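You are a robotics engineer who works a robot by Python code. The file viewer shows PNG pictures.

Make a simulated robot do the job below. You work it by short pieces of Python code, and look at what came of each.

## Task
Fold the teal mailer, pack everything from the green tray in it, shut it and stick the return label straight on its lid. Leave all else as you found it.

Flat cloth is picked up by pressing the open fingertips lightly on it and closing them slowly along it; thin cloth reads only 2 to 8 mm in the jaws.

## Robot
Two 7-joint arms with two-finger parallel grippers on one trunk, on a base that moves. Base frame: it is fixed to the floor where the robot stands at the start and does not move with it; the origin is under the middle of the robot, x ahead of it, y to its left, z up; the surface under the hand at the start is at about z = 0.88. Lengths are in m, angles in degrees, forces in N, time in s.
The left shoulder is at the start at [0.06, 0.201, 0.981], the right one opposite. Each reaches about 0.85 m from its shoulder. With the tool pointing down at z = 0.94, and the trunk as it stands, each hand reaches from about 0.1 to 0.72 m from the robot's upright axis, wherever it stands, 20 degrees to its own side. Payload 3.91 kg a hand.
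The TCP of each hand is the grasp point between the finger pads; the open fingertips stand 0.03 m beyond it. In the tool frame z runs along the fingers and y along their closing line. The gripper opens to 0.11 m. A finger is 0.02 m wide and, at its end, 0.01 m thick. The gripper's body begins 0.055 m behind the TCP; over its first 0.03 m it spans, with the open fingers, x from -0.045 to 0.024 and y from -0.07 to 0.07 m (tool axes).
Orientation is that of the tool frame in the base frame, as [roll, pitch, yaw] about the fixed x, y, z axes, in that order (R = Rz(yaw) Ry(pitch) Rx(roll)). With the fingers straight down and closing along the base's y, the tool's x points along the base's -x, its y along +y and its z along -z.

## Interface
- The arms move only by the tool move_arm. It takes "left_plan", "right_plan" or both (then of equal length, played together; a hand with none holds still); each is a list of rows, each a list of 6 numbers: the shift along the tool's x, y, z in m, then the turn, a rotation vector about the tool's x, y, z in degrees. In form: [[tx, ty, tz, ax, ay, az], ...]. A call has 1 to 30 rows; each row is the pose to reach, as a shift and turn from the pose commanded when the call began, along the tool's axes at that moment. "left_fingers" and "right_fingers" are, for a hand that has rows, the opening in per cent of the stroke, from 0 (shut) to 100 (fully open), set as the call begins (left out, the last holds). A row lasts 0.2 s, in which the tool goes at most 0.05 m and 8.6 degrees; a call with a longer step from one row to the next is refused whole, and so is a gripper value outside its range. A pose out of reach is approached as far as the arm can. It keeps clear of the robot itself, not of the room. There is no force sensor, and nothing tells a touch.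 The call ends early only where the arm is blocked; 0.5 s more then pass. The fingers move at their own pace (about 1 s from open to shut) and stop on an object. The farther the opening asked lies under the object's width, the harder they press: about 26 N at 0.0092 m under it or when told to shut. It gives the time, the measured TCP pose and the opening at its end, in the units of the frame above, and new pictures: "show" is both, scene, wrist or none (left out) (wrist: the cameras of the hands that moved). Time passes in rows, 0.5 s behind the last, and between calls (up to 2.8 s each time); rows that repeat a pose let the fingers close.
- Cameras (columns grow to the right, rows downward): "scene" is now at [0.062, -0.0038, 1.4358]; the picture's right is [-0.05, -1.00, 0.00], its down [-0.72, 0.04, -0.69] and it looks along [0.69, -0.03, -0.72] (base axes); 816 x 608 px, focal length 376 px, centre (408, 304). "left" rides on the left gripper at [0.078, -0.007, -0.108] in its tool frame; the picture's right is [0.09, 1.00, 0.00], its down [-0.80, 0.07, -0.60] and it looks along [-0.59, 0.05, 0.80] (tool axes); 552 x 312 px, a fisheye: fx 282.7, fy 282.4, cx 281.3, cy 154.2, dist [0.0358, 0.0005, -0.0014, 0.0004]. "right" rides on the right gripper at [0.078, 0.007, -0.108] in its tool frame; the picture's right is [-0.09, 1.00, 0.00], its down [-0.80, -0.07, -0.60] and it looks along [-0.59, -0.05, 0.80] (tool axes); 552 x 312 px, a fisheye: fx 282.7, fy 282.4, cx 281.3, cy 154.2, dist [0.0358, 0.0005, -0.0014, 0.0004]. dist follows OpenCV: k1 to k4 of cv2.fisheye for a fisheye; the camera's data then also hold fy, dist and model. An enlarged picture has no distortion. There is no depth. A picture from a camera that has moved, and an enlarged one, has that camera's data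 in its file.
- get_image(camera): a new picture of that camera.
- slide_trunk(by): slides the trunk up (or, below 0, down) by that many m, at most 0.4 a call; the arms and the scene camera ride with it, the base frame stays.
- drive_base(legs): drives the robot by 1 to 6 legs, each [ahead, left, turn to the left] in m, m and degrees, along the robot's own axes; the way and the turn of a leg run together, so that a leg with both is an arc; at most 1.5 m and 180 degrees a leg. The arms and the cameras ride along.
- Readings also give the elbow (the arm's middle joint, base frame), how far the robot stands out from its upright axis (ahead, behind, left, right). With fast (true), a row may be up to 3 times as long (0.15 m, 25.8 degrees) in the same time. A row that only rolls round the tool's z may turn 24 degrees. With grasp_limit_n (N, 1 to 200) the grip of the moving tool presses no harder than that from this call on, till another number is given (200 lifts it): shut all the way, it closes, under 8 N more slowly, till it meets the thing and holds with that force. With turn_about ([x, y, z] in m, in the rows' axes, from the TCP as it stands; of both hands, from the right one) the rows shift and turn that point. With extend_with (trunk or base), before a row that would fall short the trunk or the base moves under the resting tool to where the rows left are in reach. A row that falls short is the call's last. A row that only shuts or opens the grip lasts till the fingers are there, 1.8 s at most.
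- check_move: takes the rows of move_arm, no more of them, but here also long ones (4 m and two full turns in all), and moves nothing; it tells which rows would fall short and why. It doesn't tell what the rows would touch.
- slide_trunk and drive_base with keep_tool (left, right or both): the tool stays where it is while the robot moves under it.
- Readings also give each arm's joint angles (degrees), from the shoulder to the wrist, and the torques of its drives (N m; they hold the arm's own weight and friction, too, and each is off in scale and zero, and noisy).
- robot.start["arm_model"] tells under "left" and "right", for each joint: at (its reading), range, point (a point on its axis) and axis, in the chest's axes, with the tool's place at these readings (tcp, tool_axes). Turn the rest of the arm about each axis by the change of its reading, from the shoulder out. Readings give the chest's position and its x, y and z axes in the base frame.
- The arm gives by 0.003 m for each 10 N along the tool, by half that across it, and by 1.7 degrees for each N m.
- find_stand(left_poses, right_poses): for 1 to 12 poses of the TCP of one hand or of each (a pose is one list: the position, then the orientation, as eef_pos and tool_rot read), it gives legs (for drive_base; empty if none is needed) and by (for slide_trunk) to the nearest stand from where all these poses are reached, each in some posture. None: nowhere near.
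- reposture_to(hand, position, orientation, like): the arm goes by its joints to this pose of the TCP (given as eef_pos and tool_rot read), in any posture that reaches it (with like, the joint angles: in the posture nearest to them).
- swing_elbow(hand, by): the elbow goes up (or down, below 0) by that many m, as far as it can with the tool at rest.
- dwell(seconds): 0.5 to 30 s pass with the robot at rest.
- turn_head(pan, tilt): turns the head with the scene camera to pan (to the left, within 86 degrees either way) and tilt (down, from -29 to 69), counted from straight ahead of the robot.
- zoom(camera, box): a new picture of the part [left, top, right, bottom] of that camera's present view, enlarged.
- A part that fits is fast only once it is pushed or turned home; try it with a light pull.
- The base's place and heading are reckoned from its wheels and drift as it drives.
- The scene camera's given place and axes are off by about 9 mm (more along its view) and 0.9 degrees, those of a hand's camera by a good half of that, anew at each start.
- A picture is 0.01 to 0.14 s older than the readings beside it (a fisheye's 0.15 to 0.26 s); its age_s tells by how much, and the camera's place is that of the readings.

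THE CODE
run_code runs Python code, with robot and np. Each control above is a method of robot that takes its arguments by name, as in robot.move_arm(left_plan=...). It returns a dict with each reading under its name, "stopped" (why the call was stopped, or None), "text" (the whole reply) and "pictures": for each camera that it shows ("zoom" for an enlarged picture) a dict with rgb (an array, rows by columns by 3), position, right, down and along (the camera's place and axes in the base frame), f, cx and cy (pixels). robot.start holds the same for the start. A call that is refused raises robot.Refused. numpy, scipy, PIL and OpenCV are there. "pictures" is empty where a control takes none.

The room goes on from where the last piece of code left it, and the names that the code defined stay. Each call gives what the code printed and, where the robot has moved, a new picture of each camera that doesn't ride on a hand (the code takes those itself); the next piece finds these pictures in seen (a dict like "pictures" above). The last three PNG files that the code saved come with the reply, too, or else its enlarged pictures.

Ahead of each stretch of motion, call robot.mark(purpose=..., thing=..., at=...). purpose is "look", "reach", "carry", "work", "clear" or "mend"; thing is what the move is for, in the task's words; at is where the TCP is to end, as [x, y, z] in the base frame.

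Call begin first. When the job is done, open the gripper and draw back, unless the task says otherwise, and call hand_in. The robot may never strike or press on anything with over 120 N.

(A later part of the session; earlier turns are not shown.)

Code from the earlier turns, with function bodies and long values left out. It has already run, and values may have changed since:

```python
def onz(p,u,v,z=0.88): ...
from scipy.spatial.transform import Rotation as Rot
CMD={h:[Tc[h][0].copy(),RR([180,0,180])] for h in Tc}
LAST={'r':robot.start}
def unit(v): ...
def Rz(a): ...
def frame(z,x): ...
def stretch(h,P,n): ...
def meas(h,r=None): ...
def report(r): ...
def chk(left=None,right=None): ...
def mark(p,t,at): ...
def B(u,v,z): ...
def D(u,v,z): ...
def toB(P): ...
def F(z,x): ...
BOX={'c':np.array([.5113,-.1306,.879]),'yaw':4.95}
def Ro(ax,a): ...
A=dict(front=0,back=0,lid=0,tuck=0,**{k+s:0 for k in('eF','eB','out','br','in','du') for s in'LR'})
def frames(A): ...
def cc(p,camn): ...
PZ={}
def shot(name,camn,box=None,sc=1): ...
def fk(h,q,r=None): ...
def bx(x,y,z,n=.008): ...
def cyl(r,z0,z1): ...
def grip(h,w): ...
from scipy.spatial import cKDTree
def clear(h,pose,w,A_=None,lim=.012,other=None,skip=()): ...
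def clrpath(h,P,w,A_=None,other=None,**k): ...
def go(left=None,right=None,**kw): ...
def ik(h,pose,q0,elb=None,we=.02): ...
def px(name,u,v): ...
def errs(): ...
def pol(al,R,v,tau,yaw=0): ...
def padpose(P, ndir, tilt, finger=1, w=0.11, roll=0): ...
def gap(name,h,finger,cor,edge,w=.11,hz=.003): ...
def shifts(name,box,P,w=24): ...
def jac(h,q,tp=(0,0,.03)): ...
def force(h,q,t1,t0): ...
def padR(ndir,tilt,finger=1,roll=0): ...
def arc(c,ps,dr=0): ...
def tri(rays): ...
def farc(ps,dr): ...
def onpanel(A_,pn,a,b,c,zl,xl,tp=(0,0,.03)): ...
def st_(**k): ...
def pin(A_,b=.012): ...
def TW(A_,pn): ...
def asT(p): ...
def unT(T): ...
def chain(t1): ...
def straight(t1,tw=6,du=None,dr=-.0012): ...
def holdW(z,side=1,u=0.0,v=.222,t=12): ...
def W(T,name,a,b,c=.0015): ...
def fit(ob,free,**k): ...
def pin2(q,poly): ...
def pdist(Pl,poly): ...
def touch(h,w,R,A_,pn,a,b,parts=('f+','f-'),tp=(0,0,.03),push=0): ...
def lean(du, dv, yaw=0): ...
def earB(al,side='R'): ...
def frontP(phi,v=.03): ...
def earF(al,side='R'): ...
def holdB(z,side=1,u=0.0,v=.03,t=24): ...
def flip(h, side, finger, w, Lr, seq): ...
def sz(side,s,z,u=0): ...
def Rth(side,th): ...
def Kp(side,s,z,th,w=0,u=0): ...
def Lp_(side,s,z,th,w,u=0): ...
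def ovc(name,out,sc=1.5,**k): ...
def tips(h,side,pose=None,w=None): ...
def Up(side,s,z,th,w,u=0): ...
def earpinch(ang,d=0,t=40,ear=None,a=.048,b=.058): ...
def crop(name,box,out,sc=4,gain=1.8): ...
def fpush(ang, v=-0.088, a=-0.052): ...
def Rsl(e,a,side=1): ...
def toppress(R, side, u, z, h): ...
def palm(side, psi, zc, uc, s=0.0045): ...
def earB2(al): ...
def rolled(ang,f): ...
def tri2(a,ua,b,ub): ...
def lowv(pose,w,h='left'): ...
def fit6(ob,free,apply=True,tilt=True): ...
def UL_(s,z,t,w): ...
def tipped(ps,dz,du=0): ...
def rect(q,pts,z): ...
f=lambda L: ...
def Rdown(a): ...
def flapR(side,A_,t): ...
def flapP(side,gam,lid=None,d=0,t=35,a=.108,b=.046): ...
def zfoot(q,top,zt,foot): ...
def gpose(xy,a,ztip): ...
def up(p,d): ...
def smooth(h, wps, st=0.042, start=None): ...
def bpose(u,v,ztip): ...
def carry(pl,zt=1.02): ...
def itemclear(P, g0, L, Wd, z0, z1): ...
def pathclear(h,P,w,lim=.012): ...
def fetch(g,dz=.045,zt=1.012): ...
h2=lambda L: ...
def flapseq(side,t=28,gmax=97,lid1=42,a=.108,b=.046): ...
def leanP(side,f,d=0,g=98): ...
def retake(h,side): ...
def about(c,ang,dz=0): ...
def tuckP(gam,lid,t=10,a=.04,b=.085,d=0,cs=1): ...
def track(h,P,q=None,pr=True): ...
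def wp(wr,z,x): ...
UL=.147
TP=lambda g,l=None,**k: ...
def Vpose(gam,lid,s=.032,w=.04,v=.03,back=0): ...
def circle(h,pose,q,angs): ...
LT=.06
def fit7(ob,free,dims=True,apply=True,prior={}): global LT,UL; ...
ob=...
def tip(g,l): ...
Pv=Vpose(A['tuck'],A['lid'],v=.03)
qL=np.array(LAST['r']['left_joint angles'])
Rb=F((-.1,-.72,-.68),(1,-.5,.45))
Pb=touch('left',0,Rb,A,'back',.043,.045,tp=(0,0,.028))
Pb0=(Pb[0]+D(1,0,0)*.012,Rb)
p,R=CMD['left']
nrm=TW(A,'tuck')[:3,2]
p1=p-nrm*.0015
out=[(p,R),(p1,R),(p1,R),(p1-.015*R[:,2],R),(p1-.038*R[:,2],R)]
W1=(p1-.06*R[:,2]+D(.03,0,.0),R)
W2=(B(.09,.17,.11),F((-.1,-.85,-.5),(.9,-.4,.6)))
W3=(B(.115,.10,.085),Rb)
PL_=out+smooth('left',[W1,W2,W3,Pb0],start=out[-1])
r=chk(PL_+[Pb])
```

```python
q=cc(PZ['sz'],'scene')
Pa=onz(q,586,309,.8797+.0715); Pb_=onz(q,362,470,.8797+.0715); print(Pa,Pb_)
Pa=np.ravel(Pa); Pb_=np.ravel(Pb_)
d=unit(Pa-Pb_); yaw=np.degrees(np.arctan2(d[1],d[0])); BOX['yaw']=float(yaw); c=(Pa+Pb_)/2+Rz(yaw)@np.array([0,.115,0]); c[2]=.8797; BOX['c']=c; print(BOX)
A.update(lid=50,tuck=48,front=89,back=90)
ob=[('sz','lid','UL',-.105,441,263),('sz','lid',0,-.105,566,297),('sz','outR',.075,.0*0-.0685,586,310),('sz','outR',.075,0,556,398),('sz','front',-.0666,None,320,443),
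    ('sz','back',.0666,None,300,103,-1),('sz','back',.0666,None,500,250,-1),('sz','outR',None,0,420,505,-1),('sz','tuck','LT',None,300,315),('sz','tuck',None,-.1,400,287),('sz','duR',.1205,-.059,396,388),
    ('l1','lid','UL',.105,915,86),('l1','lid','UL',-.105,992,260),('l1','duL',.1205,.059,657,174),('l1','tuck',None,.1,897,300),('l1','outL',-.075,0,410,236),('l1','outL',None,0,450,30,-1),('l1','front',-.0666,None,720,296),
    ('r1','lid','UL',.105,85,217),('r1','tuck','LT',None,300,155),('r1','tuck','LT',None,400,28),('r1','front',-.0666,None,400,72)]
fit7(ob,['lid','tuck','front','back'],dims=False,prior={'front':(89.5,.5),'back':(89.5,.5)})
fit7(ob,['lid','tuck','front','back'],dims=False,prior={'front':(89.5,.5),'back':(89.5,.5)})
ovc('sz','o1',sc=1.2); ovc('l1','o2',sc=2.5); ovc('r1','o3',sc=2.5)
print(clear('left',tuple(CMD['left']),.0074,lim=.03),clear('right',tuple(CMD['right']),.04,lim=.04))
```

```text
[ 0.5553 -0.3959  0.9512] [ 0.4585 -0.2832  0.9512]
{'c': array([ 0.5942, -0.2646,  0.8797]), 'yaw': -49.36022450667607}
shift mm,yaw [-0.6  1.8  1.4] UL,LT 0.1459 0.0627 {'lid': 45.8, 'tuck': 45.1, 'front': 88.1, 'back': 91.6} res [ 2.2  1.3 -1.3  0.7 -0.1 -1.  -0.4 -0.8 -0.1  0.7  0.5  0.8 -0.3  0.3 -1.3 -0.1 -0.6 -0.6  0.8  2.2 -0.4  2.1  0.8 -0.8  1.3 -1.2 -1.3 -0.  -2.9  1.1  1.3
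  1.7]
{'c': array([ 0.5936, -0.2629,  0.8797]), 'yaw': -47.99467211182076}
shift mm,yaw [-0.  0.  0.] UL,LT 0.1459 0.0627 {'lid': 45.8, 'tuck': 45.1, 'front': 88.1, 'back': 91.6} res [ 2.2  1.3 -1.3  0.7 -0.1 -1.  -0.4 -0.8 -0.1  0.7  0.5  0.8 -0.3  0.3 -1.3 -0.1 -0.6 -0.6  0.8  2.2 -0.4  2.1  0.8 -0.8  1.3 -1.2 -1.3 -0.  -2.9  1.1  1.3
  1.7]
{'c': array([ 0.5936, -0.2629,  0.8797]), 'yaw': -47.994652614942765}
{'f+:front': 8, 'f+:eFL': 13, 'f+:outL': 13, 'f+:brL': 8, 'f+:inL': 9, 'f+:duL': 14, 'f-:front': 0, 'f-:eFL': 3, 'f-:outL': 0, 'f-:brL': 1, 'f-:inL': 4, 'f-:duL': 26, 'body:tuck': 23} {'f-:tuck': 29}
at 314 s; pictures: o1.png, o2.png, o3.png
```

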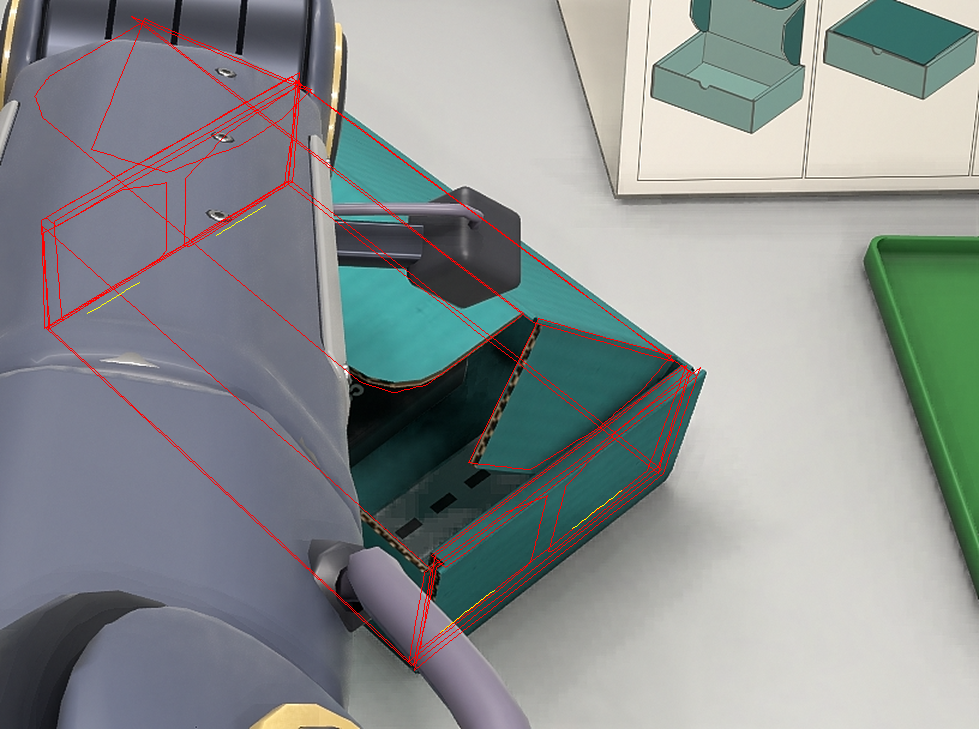

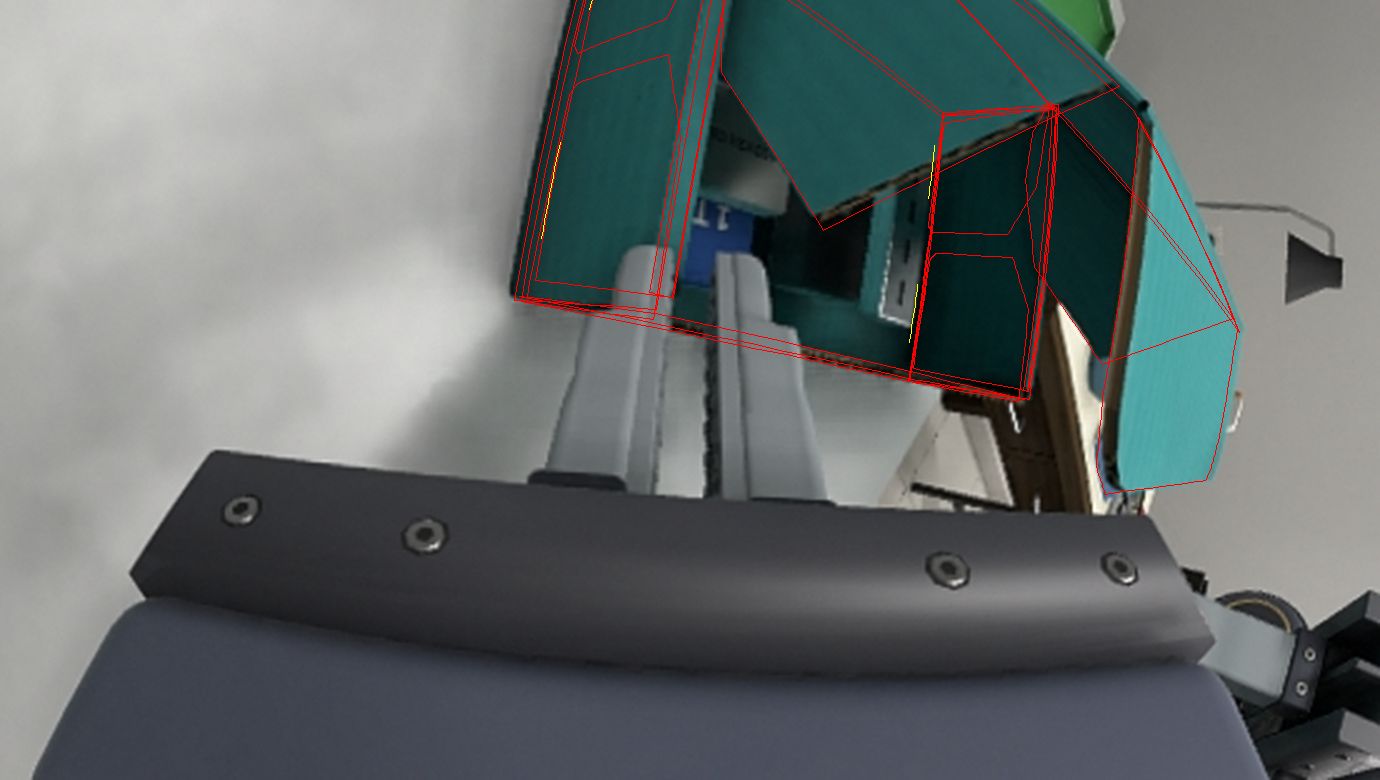

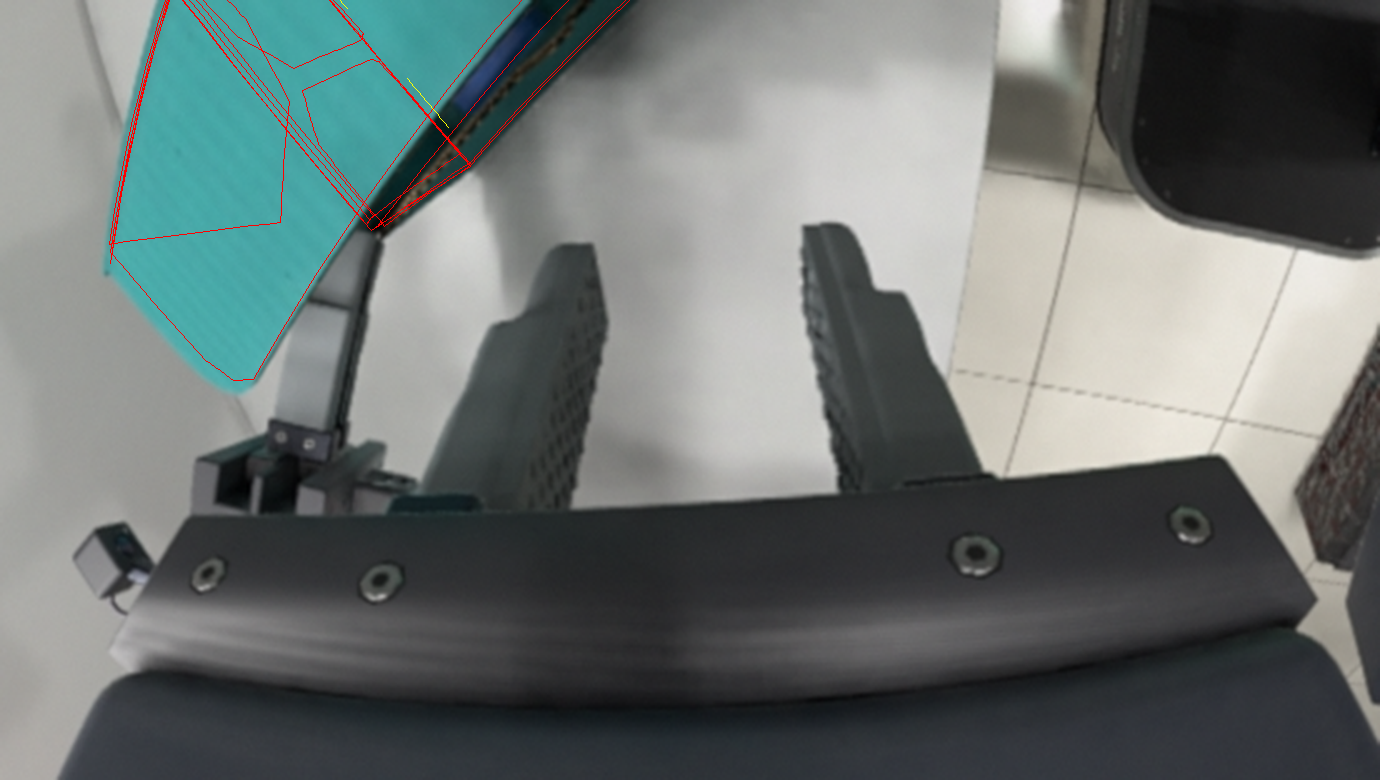

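```python
qL=np.array(LAST['r']['left_joint angles']); qR=np.array(LAST['r']['right_joint angles'])
# left retreat
p,R=CMD['left']
Lr=[(p+np.array([0,0,.008])-.008*R[:,2],R),(p+np.array([0,0,.012])-.035*R[:,2],R),(p+np.array([-.01,.01,.02])-.07*R[:,2],R),(p+np.array([-.04,.03,.04])-.09*R[:,2],R)]
for P_ in Lr: print(clear('left',P_,.0074,lim=.03))
p,R=CMD['right']
Rr=[(p-.02*R[:,2],R),(p-.05*R[:,2]+np.array([0,-.01,0]),R),(p-.075*R[:,2]+np.array([0,-.03,0]),R)]
for P_ in Rr: print(clear('right',P_,.04,lim=.05))
chk(Lr,Rr)
q1=track('right',Rr,pr=False); print(np.round(q1))
Rs=F((-.07,0,-1),(1,0,0)); Ps=touch('right',.08,Rs,A,'back',.04,0,tp=(0,0,.028)); print(np.round(toB(Ps[0][None]),4),clear('right',Ps,.08,lim=.03))
Ps_hi=(Ps[0]+D(.02,-.03,0)+np.array([0,0,.11]),Rs)
for P_ in (Ps_hi,Ps):
    q2,e,pts=ik('right',P_,np.array([-10,60,0,40,0,80,-130.])); print(np.round(q2),round(e,4),np.round(pts[3],2),np.round(pts[5],2))
```

```text
{'f+:front': 22, 'f+:eFL': 25, 'f+:outL': 22, 'f+:brL': 21, 'f+:inL': 22, 'f+:duL': 10, 'f-:front': 13, 'f-:eFL': 15, 'f-:outL': 12, 'f-:brL': 13, 'f-:inL': 17, 'f-:duL': 22}
{}
{}
{}
{'f-:tuck': 32}
{'f-:tuck': 36}
{'f-:tuck': 48}
every row is in reach
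[  92.  -51.   92.  103. -145.  -58.   80.]
[[0.0875 0.     0.0697]] {'f+:back': 0, 'f+:lid': 4, 'f-:back': 0, 'f-:lid': 4, 'body:lid': 23}
[  -5.   53.  -10.   39.   -9.   90. -127.] 0.0 [ 0.34 -0.4   1.28] [ 0.65 -0.37  1.26]
[  -5.   61.  -11.   46.   -8.   76. -125.] 0.0 [ 0.37 -0.38  1.24] [ 0.66 -0.34  1.15]
at 314 s; pictures: scene
```

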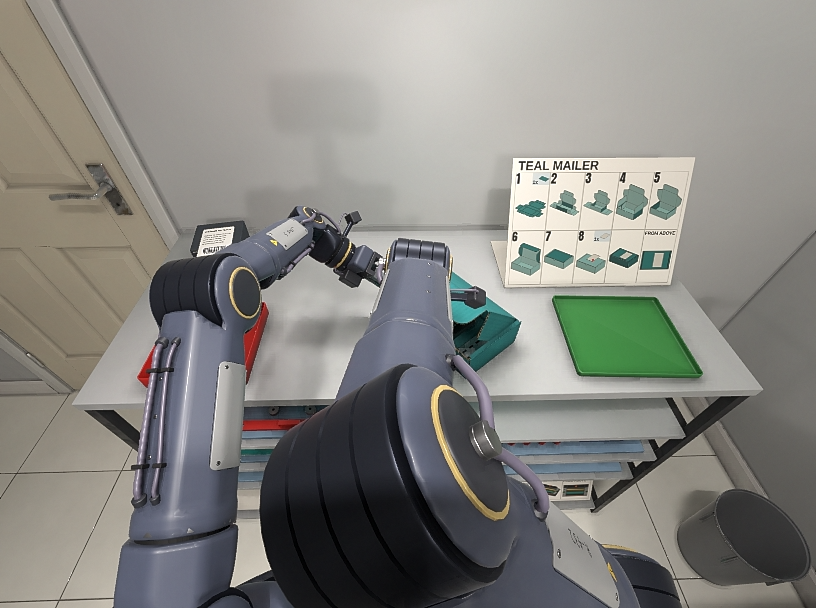

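```python
PBL=np.array([.729,-.411,.88]); PTL=np.array([.879,-.391,1.143])
def poster_pts():
    e=unit(np.array([.02,-1,0])); return np.array([PBL+(PTL-PBL)*s+e*t for s in np.linspace(0,1,25) for t in np.linspace(0,.42,35)])
PT_=cKDTree(poster_pts())
def dposter(h,pose,w): return round(float(PT_.query(np.vstack(list(grip(h,w).values()))@pose[1].T+pose[0])[0].min()),3)
for nm,Pt in (('over right-back',(np.array([.58,-.40,1.10]),Rs)),('hi',(Ps_hi[0]+np.array([0,0,.02]),Rs))):
    q2,e,pts=ik('right',Pt,np.array([-10,60,0,40,0,80,-130.])); print(nm,np.round(q2),e)
    for s in np.linspace(0,1,11):
        p,R,pts=fk('right',q1+(q2-q1)*s)
        print(round(s,1),np.round(p,3),np.round(R[:,2],2),'elb',np.round(pts[3],2),clear('right',(p,R),.04,lim=.05,other=('left',Lr[-1],.01)),dposter('right',(p,R),.04))
```

```text
over right-back [  -6.   38.  -11.   58.  -10.   86. -129.] 9.97293374813401e-09
0.0 [ 0.436 -0.207  1.108] [ 0.33  0.03 -0.94] elb [ 0.06 -0.2   1.37] {'f-:tuck': 48} 0.378
0.1 [ 0.482 -0.18   1.25 ] [ 0.69  0.33 -0.64] elb [ 0.03 -0.25  1.39] {} 0.424
0.2 [ 0.499 -0.215  1.397] [ 0.89  0.41 -0.21] elb [ 0.01 -0.31  1.41] {} 0.452
0.3 [ 0.505 -0.308  1.501] [0.95 0.27 0.13] elb [ 0.   -0.37  1.41] {} 0.481
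0.4 [ 0.52  -0.425  1.534] [0.97 0.   0.24] elb [ 0.02 -0.43  1.41] {} 0.49
0.5 [ 0.55  -0.527  1.497] [ 0.96 -0.24  0.11] elb [ 0.05 -0.47  1.4 ] {} 0.443
0.6 [ 0.584 -0.584  1.412] [ 0.91 -0.36 -0.19] elb [ 0.09 -0.5   1.4 ] {} 0.359
0.7 [ 0.61  -0.588  1.307] [ 0.78 -0.33 -0.53] elb [ 0.14 -0.51  1.38] {} 0.287
0.8 [ 0.618 -0.548  1.212] [ 0.56 -0.21 -0.8 ] elb [ 0.19 -0.5   1.37] {} 0.222
0.9 [ 0.606 -0.48   1.141] [ 0.26 -0.06 -0.96] elb [ 0.24 -0.47  1.35] {} 0.194
1.0 [ 0.58 -0.4   1.1 ] [-0.05  0.05 -1.  ] elb [ 0.28 -0.43  1.34] {} 0.2
hi [  -6.   53.  -10.   36.   -9.   93. -127.] 4.753228909071909e-09
0.0 [ 0.436 -0.207  1.108] [ 0.33  0.03 -0.94] elb [ 0.06 -0.2   1.37] {'f-:tuck': 48} 0.378
0.1 [ 0.488 -0.178  1.271] [ 0.72  0.35 -0.6 ] elb [ 0.03 -0.26  1.4 ] {} 0.43
0.2 [ 0.505 -0.226  1.437] [ 0.9   0.42 -0.13] elb [ 0.01 -0.33  1.41] {} 0.465
0.3 [ 0.512 -0.34   1.547] [0.94 0.24 0.23] elb [ 0.02 -0.4   1.41] {} 0.507
0.4 [ 0.533 -0.476  1.571] [ 0.95 -0.07  0.31] elb [ 0.04 -0.45  1.41] {} 0.512
0.5 [ 0.573 -0.586  1.516] [ 0.94 -0.32  0.12] elb [ 0.08 -0.5   1.4 ] {} 0.444
0.6 [ 0.62  -0.636  1.413] [ 0.89 -0.41 -0.21] elb [ 0.14 -0.52  1.38] {} 0.334
0.7 [ 0.658 -0.622  1.297] [ 0.75 -0.35 -0.56] elb [ 0.2  -0.52  1.36] {} 0.242
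0.8 [ 0.675 -0.56   1.197] [ 0.53 -0.19 -0.82] elb [ 0.26 -0.5   1.33] {} 0.165
0.9 [ 0.67  -0.467  1.124] [ 0.25 -0.04 -0.97] elb [ 0.31 -0.46  1.31] {} 0.13
1.0 [ 0.643 -0.363  1.079] [-0.05  0.05 -1.  ] elb [ 0.34 -0.4   1.28] {} 0.145
at 314 s; pictures: none, as the robot has not moved
```

```python
p,R=CMD['right']
Rr=[(p-.02*R[:,2],R),(p-.055*R[:,2]+np.array([0,-.01,0]),R),(p-.085*R[:,2]+np.array([0.005,-.03,0.005]),R),(p-.085*R[:,2]+np.array([0.02,-.05,0.035]),R)]
r=chk(Lr,Rr)
assert 'every row is in reach' in r['text']
mark('mend','teal mailer',Lr[-1][0])
go(Lr,Rr)
Pt=(np.array([.60,-.39,1.15]),Rs)
q2,e,pts=ik('right',Pt,np.array([-10,60,0,40,0,80,-130.])); print(np.round(q2),e)
eul=Rot.from_matrix(Rs).as_euler('xyz',degrees=True)
mark('mend','back wall of the mailer',Pt[0])
try:
    r=robot.reposture_to(hand='right',position=[float(a) for a in Pt[0]],orientation=[float(a) for a in eul],like=[float(a) for a in q2]); LAST['r']=r; print(r['stopped'])
    CMD['right']=[Pt[0].copy(),Pt[1].copy()]; report(r)
except robot.Refused as ex: print('refused',ex)
shot('sz','scene',box=[370,240,560,390])
```

```text
every row is in reach
left pos [ 0.5874 -0.0149  1.0742] err mm [-0.7  1.9 -2.2] rot err [ 0.2  0.2 -0.1] w 0.0081 q [-4.0, 50.2, -12.2, 54.0, -142.6, -84.7, -45.5]
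right pos [ 0.4543 -0.2247  1.151 ] err mm [ 1.6  2.7 -1.5] rot err [-0.1 -0.  -0. ] w 0.0401 q [95.0, -52.9, 84.3, 95.8, -142.2, -67.5, 75.1]
[  -7.   43.  -10.   41.  -10.   98. -129.] 3.4091607417510117e-09
None
left pos [ 0.5876 -0.0152  1.0744] err mm [-0.5  1.6 -2. ] rot err [ 0.2  0.2 -0.1] w 0.0081 q [-4.0, 50.1, -12.2, 54.2, -142.6, -84.6, -45.7]
right pos [ 0.5994 -0.3901  1.1504] err mm [-0.6 -0.1  0.4] rot err [-0. -0. -0.] w 0.0401 q [-5.8, 41.6, -7.9, 43.2, -11.7, 97.6, -127.9]
at 322 s; pictures: scene, sz.png
```

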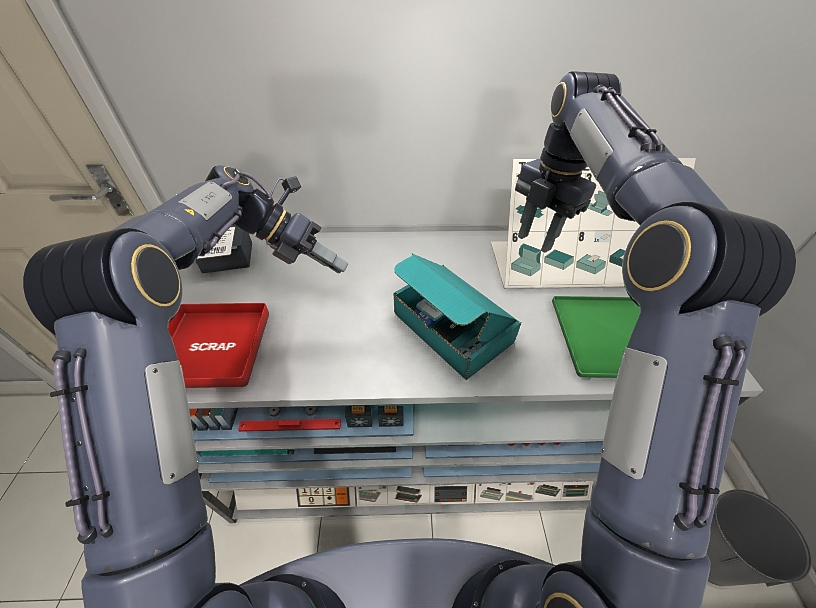

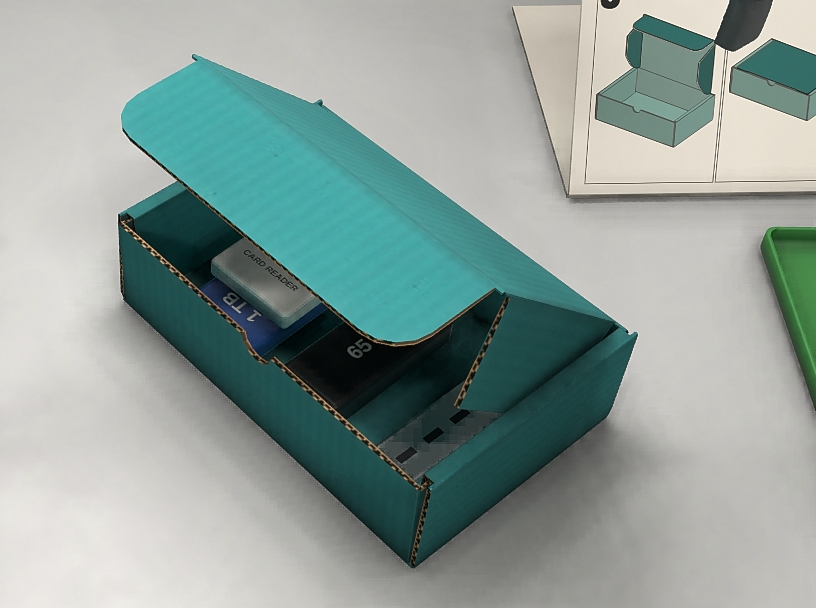

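```python
ob=[('sz','lid','UL',-.105,500,292),('sz','lid','UL',.105,195,57),('sz','lid',0,-.105,616,322),('sz','lid',0,.105,320,103),('sz','outR',.075,-.0685,635,333),('sz','outR',.075,0,607,416),('sz','outR',-.075,0,413,566),
    ('sz','front',-.0666,None,160,258),('sz','front',-.0666,None,350,428),('sz','front',0,None,200,370,-1),('sz','front',0,None,350,507,-1),('sz','outL',-.075,0,124,298),
    ('sz','back',.0666,None,400,160,-1),('sz','back',.0666,None,550,272,-1),('sz','tuck','LT',None,170,178),('sz','tuck','LT',None,330,311),('sz','tuck',None,-.1,460,317),('sz','duR',.1205,-.059,457,406)]
fit7(ob,['lid','tuck','front','back'],dims=False,prior={'front':(89,.5),'back':(90.5,.5)})
ovc('sz','o1',sc=1.3)
q=cc(PZ['l1'],'left')
for nm,uv,zs in (('drive end',(575,228),(.012,.018)),('drive end2',(603,229),(.012,.018)),('hub end',(706,250),(.012,.02)),('hub end2',(731,259),(.012,.02)),('charger end',(690,238),(.025,.03)),('reader',(618,172),(.025,.03))):
    print(nm,[np.round(toB(np.ravel(onz(q,uv[0]/2,uv[1]/2,.8797+z))[None])[0],3) for z in zs])
crop('l1',(260,40,430,170),'o2',sc=6,gain=2.2)
```

```text
shift mm,yaw [ 0.5 -0.1  0.2] UL,LT 0.1459 0.0627 {'lid': 46.0, 'tuck': 46.7, 'front': 87.3, 'back': 91.7} res [ 1.9  0.5 -1.9 -0.8 -1.1 -0.6  5.5  5.1  0.  -1.8 -0.3 -2.3  0.3 -0.2 -0.3  0.7 -1.1 -1.5 -1.4 -0.6 -0.5  0.4 -0.1 -0.2  1.  -0.8  0.1]
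{'c': array([ 0.5941, -0.263 ,  0.8797]), 'yaw': -47.7564269639253}
drive end [array([-0.057,  0.042,  0.012]), array([-0.058,  0.048,  0.018])]
drive end2 [array([-0.053,  0.024,  0.012]), array([-0.055,  0.031,  0.018])]
hub end [array([-0.048, -0.064,  0.012]), array([-0.049, -0.052,  0.02 ])]
hub end2 [array([-0.048, -0.094,  0.012]), array([-0.05 , -0.081,  0.02 ])]
charger end [array([-0.047, -0.028,  0.025]), array([-0.048, -0.021,  0.03 ])]
reader [array([-0.029,  0.034,  0.025]), array([-0.031,  0.039,  0.03 ])]
at 322 s; pictures: o1.png, o2.png
```

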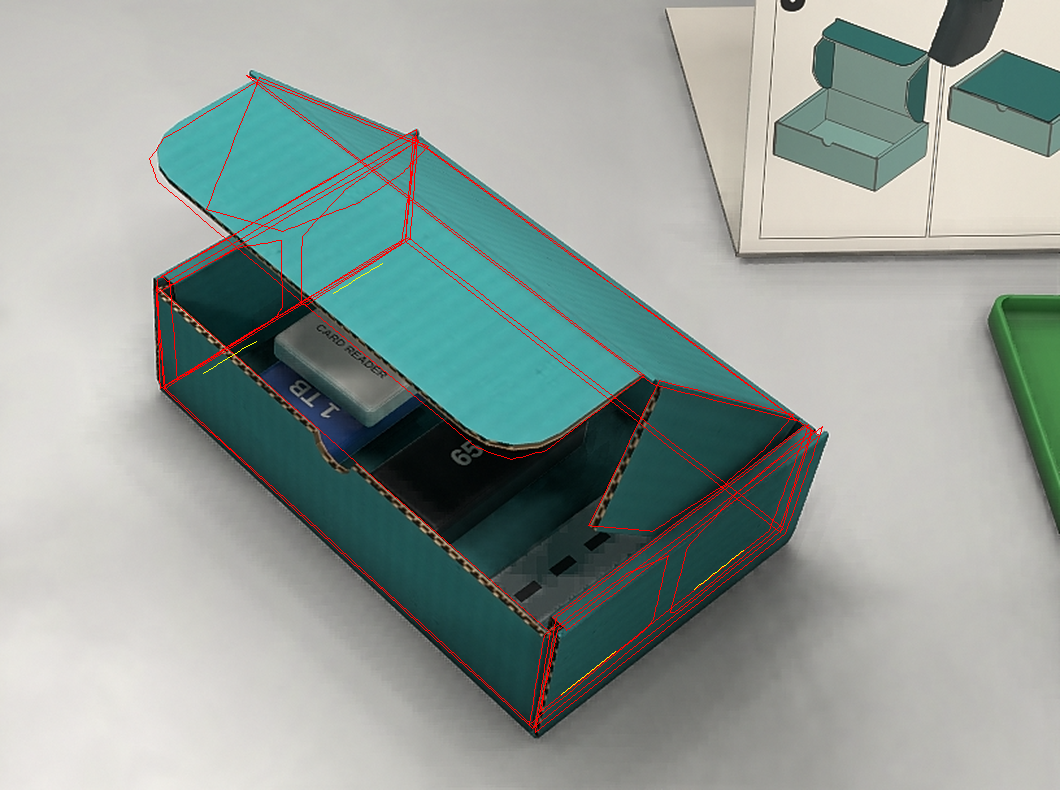

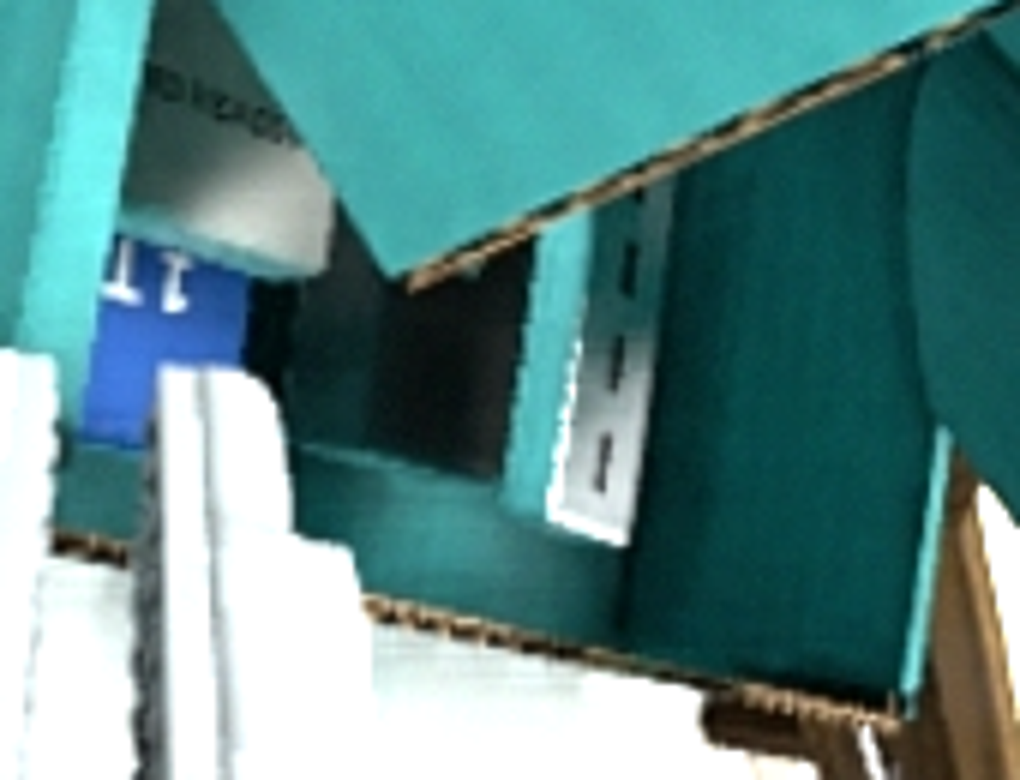

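```python
ob=[o for o in ob if o[4:6]!=(320,103)]
fit7(ob,['lid','tuck','front','back'],dims=False,prior={'front':(89,.5),'back':(90.5,.5)})
WV=.04; SV=.036; VV=0.
def Vp(gam,lid,s=SV,w=WV,v=None,back=0):
    v=VV if v is None else v
    c=np.cos(np.radians(180-gam)); l=s*c+np.sqrt(w*w-s*s*(1-c*c))
    A_=st_(tuck=gam,lid=lid); Tt=TW(A_,'tuck'); Tl=TW(A_,'lid')
    Pa=(Tt@np.array([s,v,-.0015,1]))[:3]; Pb=(Tl@np.array([UL-l,v,-.0015,1]))[:3]
    y=unit(Pb-Pa); z=np.cross(D(0,1,0),y); z=z if z@D(1,0,-1)>0 else -z
    return ((Pa+Pb)/2-(.03+back)*z,frame(z,D(0,1,0)))
def pitch(R): return np.degrees(np.arctan2(-R[2,2],R[:,2]@D(1,0,0)))
def Lp(gam,lid,phi,s=SV,w=WV,push=0):
    R=F((np.cos(np.radians(phi)),0,-np.sin(np.radians(phi))),(0,1,0)); sg=-1 if R[:,1]@D(1,0,0)>0 else 1
    return touch('left',w,R,st_(tuck=gam,lid=lid),'tuck',s,VV,parts=('f+' if sg>0 else 'f-',),tp=(0,sg*w/2,.03),push=push)
phE=pitch(Vp(107,48)[1]); print(phE,pitch(Vp(107,70)[1]))
G=np.linspace(A['tuck'],107,9); Ls=np.linspace(A['lid'],48,9); Ph=np.linspace(80,phE,9)
fold=[Lp(g,l,ph) for g,l,ph in zip(G,Ls,Ph)]
for P_,g,l in zip(fold,G,Ls): print(round(g),np.round(toB(P_[0][None])[0],3),clear('left',P_,WV,A_=st_(tuck=g,lid=l),lim=.03))
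low=[Vp(107,l) for l in (48,54,60,66,70)]
for P_,l in zip(low,(48,54,60,66,70)): print(l,np.round(toB(P_[0][None])[0],3),tip(107,l),clear('left',P_,WV,A_=st_(tuck=107,lid=l),lim=.012))
hov=up(fold[0],.02)
PL_=smooth('left',[(B(-.13,.08,.25),Rot.from_matrix([CMD['left'][1],hov[1]]).mean().as_matrix()),up(hov,.02),hov]); print(len(PL_),pathclear('left',PL_,WV,lim=.03))
track('left',PL_+fold+low)
Ps=touch('right',.08,Rs,A,'back',.04,0,tp=(0,0,.028)); Ps0=(Ps[0]+D(.008,0,0),Rs)
PR_=smooth('right',[(Ps[0]+D(.025,-.02,.09),Rs),Ps0]); print(len(PR_),pathclear('right',PR_,.08,lim=.03),min(dposter('right',P_,.08) for P_ in PR_))
r=chk(PL_+fold+low,stretch('right',PR_,len(PL_))+[Ps]*(len(fold)+len(low)))
print([clear('left',P_,WV,lim=0,other=('right',Ps,.08)) for P_ in (hov,fold[-1],low[-1])])
```

```text
shift mm,yaw [-0.4 -0.7 -0.4] UL,LT 0.1459 0.0627 {'lid': 46.5, 'tuck': 46.8, 'front': 87.1, 'back': 91.3} res [ 2.   1.1 -0.6 -0.8 -0.1  0.3  0.7 -0.6  0.4 -1.1 -0.   0.4  0.2  0.3 -0.6 -1.8 -0.5 -1.   0.3  0.5  0.3 -0.5  0.6 -0.7  0.6]
{'c': array([ 0.5937, -0.2637,  0.8797]), 'yaw': -48.193354653776}
71.68700160886118 49.68700160886108
47 [-0.056  0.     0.199] {'f+:lid': 6, 'f+:tuck': 6, 'f-:tuck': 0}
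54 [-0.056 -0.     0.193] {'f+:lid': 2, 'f+:tuck': 4, 'f-:tuck': 0}
62 [-0.056  0.     0.188] {'f+:lid': 0, 'f+:tuck': 4, 'f-:tuck': 0}
69 [-0.055 -0.     0.183] {'f+:lid': 0, 'f+:tuck': 5, 'f-:tuck': 0}
77 [-0.054  0.     0.179] {'f+:lid': 0, 'f+:tuck': 5, 'f-:tuck': 0}
84 [-0.052  0.     0.175] {'f+:lid': 0, 'f+:tuck': 7, 'f-:tuck': 0}
92 [-0.049 -0.     0.171] {'f+:lid': 0, 'f+:tuck': 9, 'f-:lid': 29, 'f-:tuck': 0}
99 [-0.047 -0.     0.168] {'f+:lid': 0, 'f+:tuck': 11, 'f-:lid': 27, 'f-:tuck': 0}
107 [-0.043  0.     0.166] {'f+:lid': 0, 'f+:tuck': 14, 'f-:lid': 24, 'f-:tuck': 0}
48 [-0.042  0.     0.166] [13.3 38.4] {'f+:lid': 0, 'f-:tuck': 0}
54 [-0.052 -0.     0.153] [10.  23.8] {'f+:lid': 0, 'f-:tuck': 0}
60 [-0.06 -0.    0.14] [8.3 9. ] {'f+:lid': 0, 'f-:tuck': 0}
66 [-0.067  0.     0.126] [ 8.2 -5.9] {'f+:lid': 0, 'f-:tuck': 0}
70 [-0.07   0.     0.116] [  8.9 -15.8] {'f+:lid': 0, 'f-:front': 6, 'f-:tuck': 0}
12 {'f+:lid': 25, 'f+:tuck': 25, 'f-:tuck': 20}
0 [  -8.   47.  -14.   59. -143.  -79.  -38.] 0.0 elb [0.27 0.09 1.31]
3 [ -24.   42.  -22.   66. -148.  -69.  -12.] 0.0 elb [0.24 0.05 1.35]
6 [ -39.   44.  -32.   65. -155.  -67.   18.] 0.0 elb [ 0.22 -0.01  1.36]
9 [ -48.   54.  -39.   55. -158.  -75.   47.] 0.0 elb [ 0.23 -0.08  1.34]
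12 [ -50.   60.  -41.   53. -158.  -75.   57.] 0.0 elb [ 0.23 -0.11  1.32]
15 [ -51.   59.  -40.   59. -157.  -68.   55.] 0.0 elb [ 0.23 -0.11  1.32]
18 [ -50.   59.  -39.   62. -155.  -63.   53.] 0.0 elb [ 0.23 -0.11  1.32]
21 [ -50.   59.  -38.   63. -154.  -60.   52.] 0.0 elb [ 0.23 -0.11  1.32]
24 [ -42.   48.  -24.   88. -143.  -27.   31.] 0.0 elb [ 0.23 -0.04  1.35]
25 [ -35.   47.  -16.   92. -139.  -20.   23.] 0.0 elb [ 0.24 -0.01  1.35]
6 {'f+:back': 8, 'f+:lid': 12, 'f-:back': 8, 'f-:lid': 11, 'body:lid': 29} 0.067
every row is in reach
[{}, {}, {}]
at 322 s; pictures: scene
```

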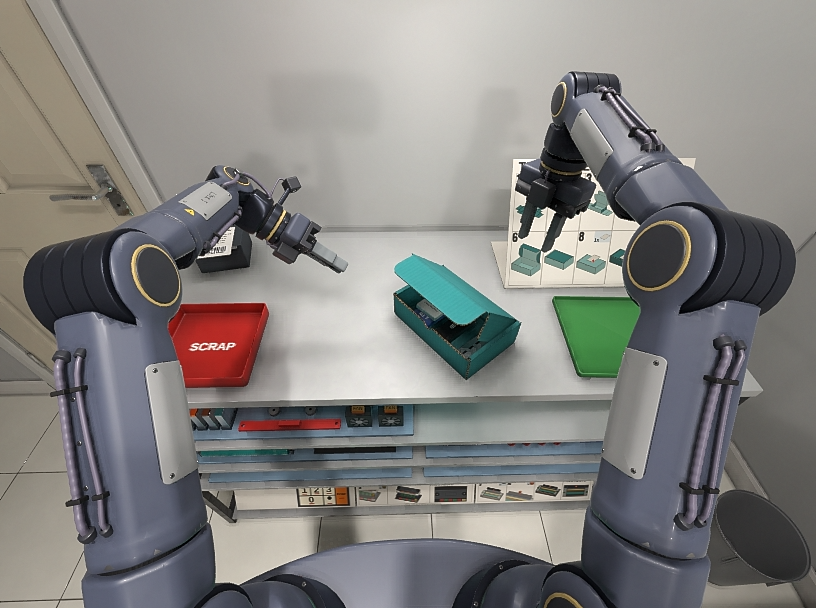

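```python
def foldpath():
    G=np.linspace(A['tuck'],107,9); Ls=np.linspace(A['lid'],48,9)
    Ph=[min(72,pitch(Vp(g,l)[1])-8*(107-g)/60-(3 if g<106 else 0)) for g,l in zip(G,Ls)]
    return G,Ls,Ph,[Lp(g,l,ph) for g,l,ph in zip(G,Ls,Ph)]
G,Ls,Ph,fold=foldpath()
for P_,g,l,ph in zip(fold,G,Ls,Ph): print(round(g),round(ph),clear('left',P_,WV,A_=st_(tuck=g,lid=l),lim=.012))
hov=up(fold[0],.015)
PL_=smooth('left',[(B(-.13,.08,.25),Rot.from_matrix([CMD['left'][1],hov[1]]).mean().as_matrix()),up(hov,.02),hov]); print(len(PL_),pathclear('left',PL_,WV,lim=.03))
PR_=smooth('right',[(Ps[0]+D(.025,-.02,.09),Rs),(Ps[0]+D(.014,0,.025),Rs),Ps0],st=.025)
r=chk(PL_,PR_); assert 'every row is in reach' in r['text']
mark('reach','tuck flap of the mailer',hov[0])
go(PL_,PR_,lf=36.4,rf=73)
errs()
shot('l1','left',sc=2); shot('r1','right',sc=2); shot('sz','scene',box=[370,240,560,390])
```

```text
47 72 {'f+:tuck': 12, 'f-:tuck': 0}
54 72 {'f+:lid': 6, 'f+:tuck': 6, 'f-:tuck': 0}
62 71 {'f+:lid': 2, 'f+:tuck': 4, 'f-:tuck': 0}
69 67 {'f+:lid': 1, 'f+:tuck': 4, 'f-:tuck': 0}
77 64 {'f+:lid': 1, 'f+:tuck': 4, 'f-:tuck': 0}
84 63 {'f+:lid': 0, 'f+:tuck': 5, 'f-:tuck': 0}
92 63 {'f+:lid': 0, 'f+:tuck': 6, 'f-:tuck': 0}
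99 65 {'f+:lid': 0, 'f+:tuck': 9, 'f-:tuck': 0}
107 72 {'f+:lid': 0, 'f-:tuck': 0}
11 {'f+:lid': 27, 'f+:tuck': 27, 'f-:tuck': 15}
every row is in reach
left pos [ 0.554  -0.2159  1.0946] err mm [ 0.9  2.4 -1.8] rot err [ 0.7  0.3 -0. ] w 0.0403 q [-56.9, 58.3, -53.8, 62.0, -143.7, -69.5, 47.2]
right pos [ 0.6584 -0.3348  0.9523] err mm [0.8 0.3 2.9] rot err [-0. -0. -0.] w 0.0801 q [-3.8, 61.5, -9.1, 44.0, -9.1, 77.1, -124.9]
left cam err [ 1.6  2.4 -2. ] torq [-4.49, -15.15, -2.11, -6.23, 0.14, 0.17, 0.1]
right cam err [-0.  -0.   3.5] torq [-6.2, -19.51, 1.09, -7.31, -0.02, 0.09, -0.15]
at 325 s; pictures: scene, l1.png, r1.png, sz.png
```

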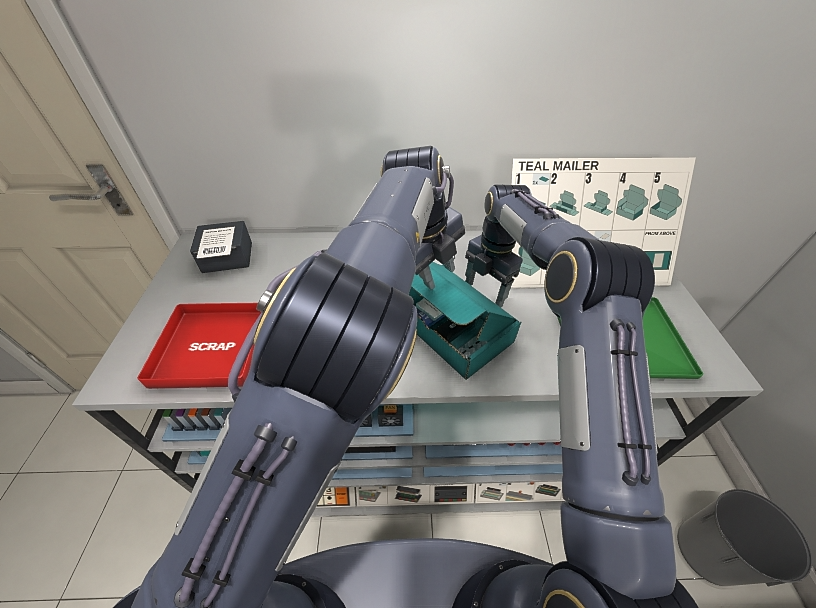

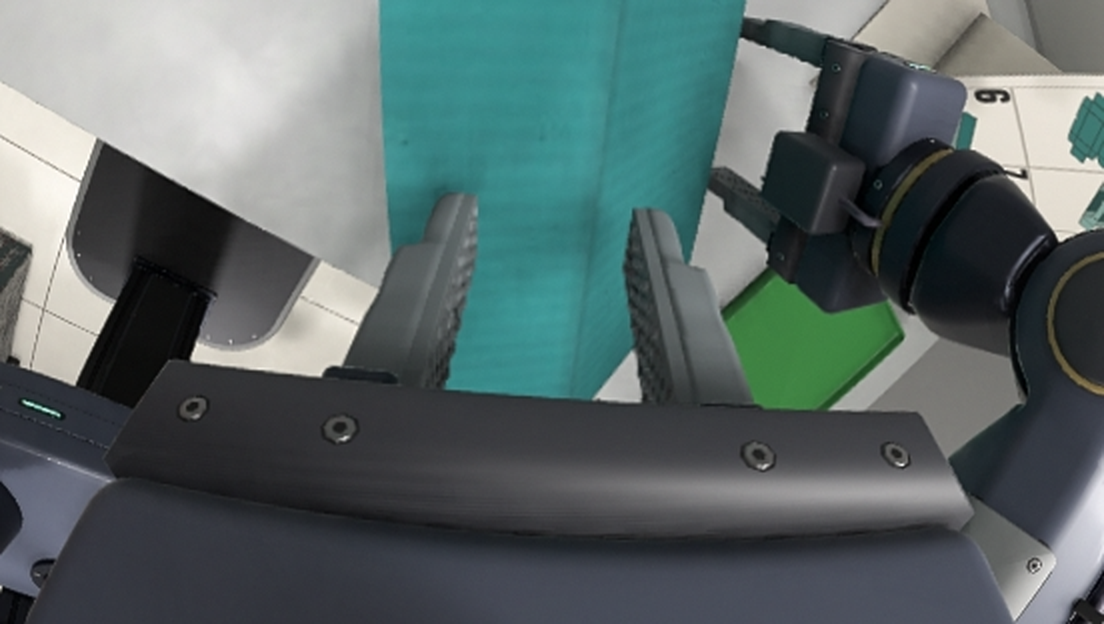

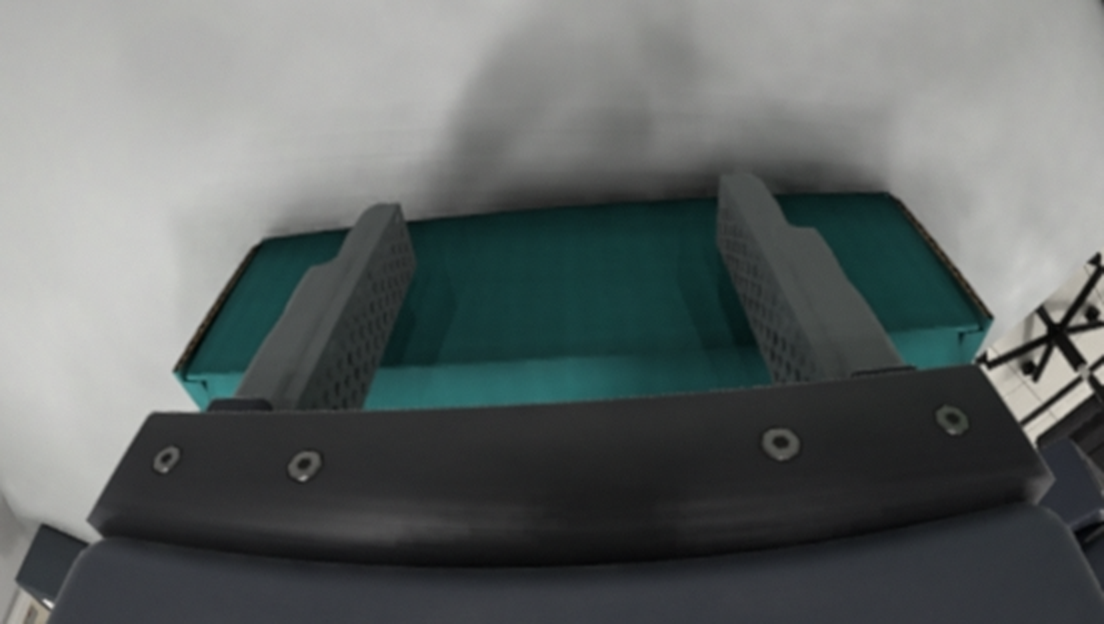

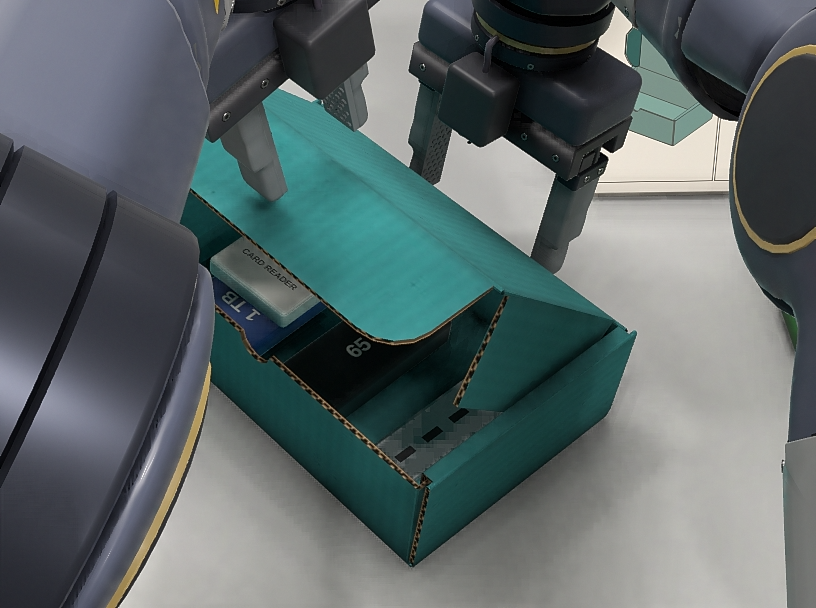

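```python
ob=[('sz','lid','UL',-.105,499,290),('sz','lid',0,-.105,615,322),('sz','outR',.075,-.0685,634,333),('sz','outR',.075,0,607,416),('sz','outR',-.075,0,412,566),
    ('sz','front',-.0666,None,225,313),('sz','front',-.0666,None,350,428),('sz','front',0,None,230,398,-1),('sz','front',0,None,350,507,-1),
    ('sz','back',.0666,None,400,162,-1),('sz','back',.0666,None,580,295,-1),('sz','tuck','LT',None,200,199),('sz','tuck','LT',None,330,309),('sz','tuck',None,-.1,460,314),
    ('l1','tuck','LT',None,380,10,-1),('l1','tuck','LT',None,391,240,-1),('l1','lid','UL',None,621,30,-1),('l1','lid','UL',None,575,370,-1),('l1','back',.0666,None,744,10,-1),('l1','back',.0666,None,700,230,-1),
    ('r1','back',0,None,560,207,-1),('r1','back',0,None,850,193,-1),('r1','back',0,None,300,234,-1),('r1','back',.0666,None,560,358,-1),('r1','back',.0666,None,930,328,-1),('r1','back',.0666,None,220,373,-1)]
c_old=BOX['c'].copy()
fit7(ob,['lid','tuck','front','back'],dims=False,prior={'front':(89,.5),'back':(90.5,.5)})
ovc('l1','o1',sc=2.5); ovc('r1','o2',sc=2.5); ovc('sz','o3',sc=1.3)
print(clear('right',tuple(CMD['right']),.08,lim=.02),clear('left',tuple(CMD['left']),.04,lim=.03))
```

```text
shift mm,yaw [-1.4  0.8  0.1] UL,LT 0.1459 0.0627 {'lid': 44.8, 'tuck': 48.5, 'front': 88.7, 'back': 91.8} res [ 2.7  0.1 -1.   0.7  0.2 -0.4 -0.6 -0.9 -0.6  1.  -0.6  0.8 -1.9 -2.9 -0.2 -0.4 -0.4 -0.1  0.8 -0.8 -1.  -0.2  0.1 -1.4 -2.7  1.6  1.7  1.8  2.8  2.5  2.7]
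{'c': array([ 0.5923, -0.2629,  0.8797]), 'yaw': -48.114971318399924}
{'f+:back': 10, 'f+:lid': 14, 'f-:back': 10, 'f-:lid': 13} {'f+:lid': 25, 'f+:tuck': 25, 'f-:tuck': 13}
at 325 s; pictures: o1.png, o2.png, o3.png
```

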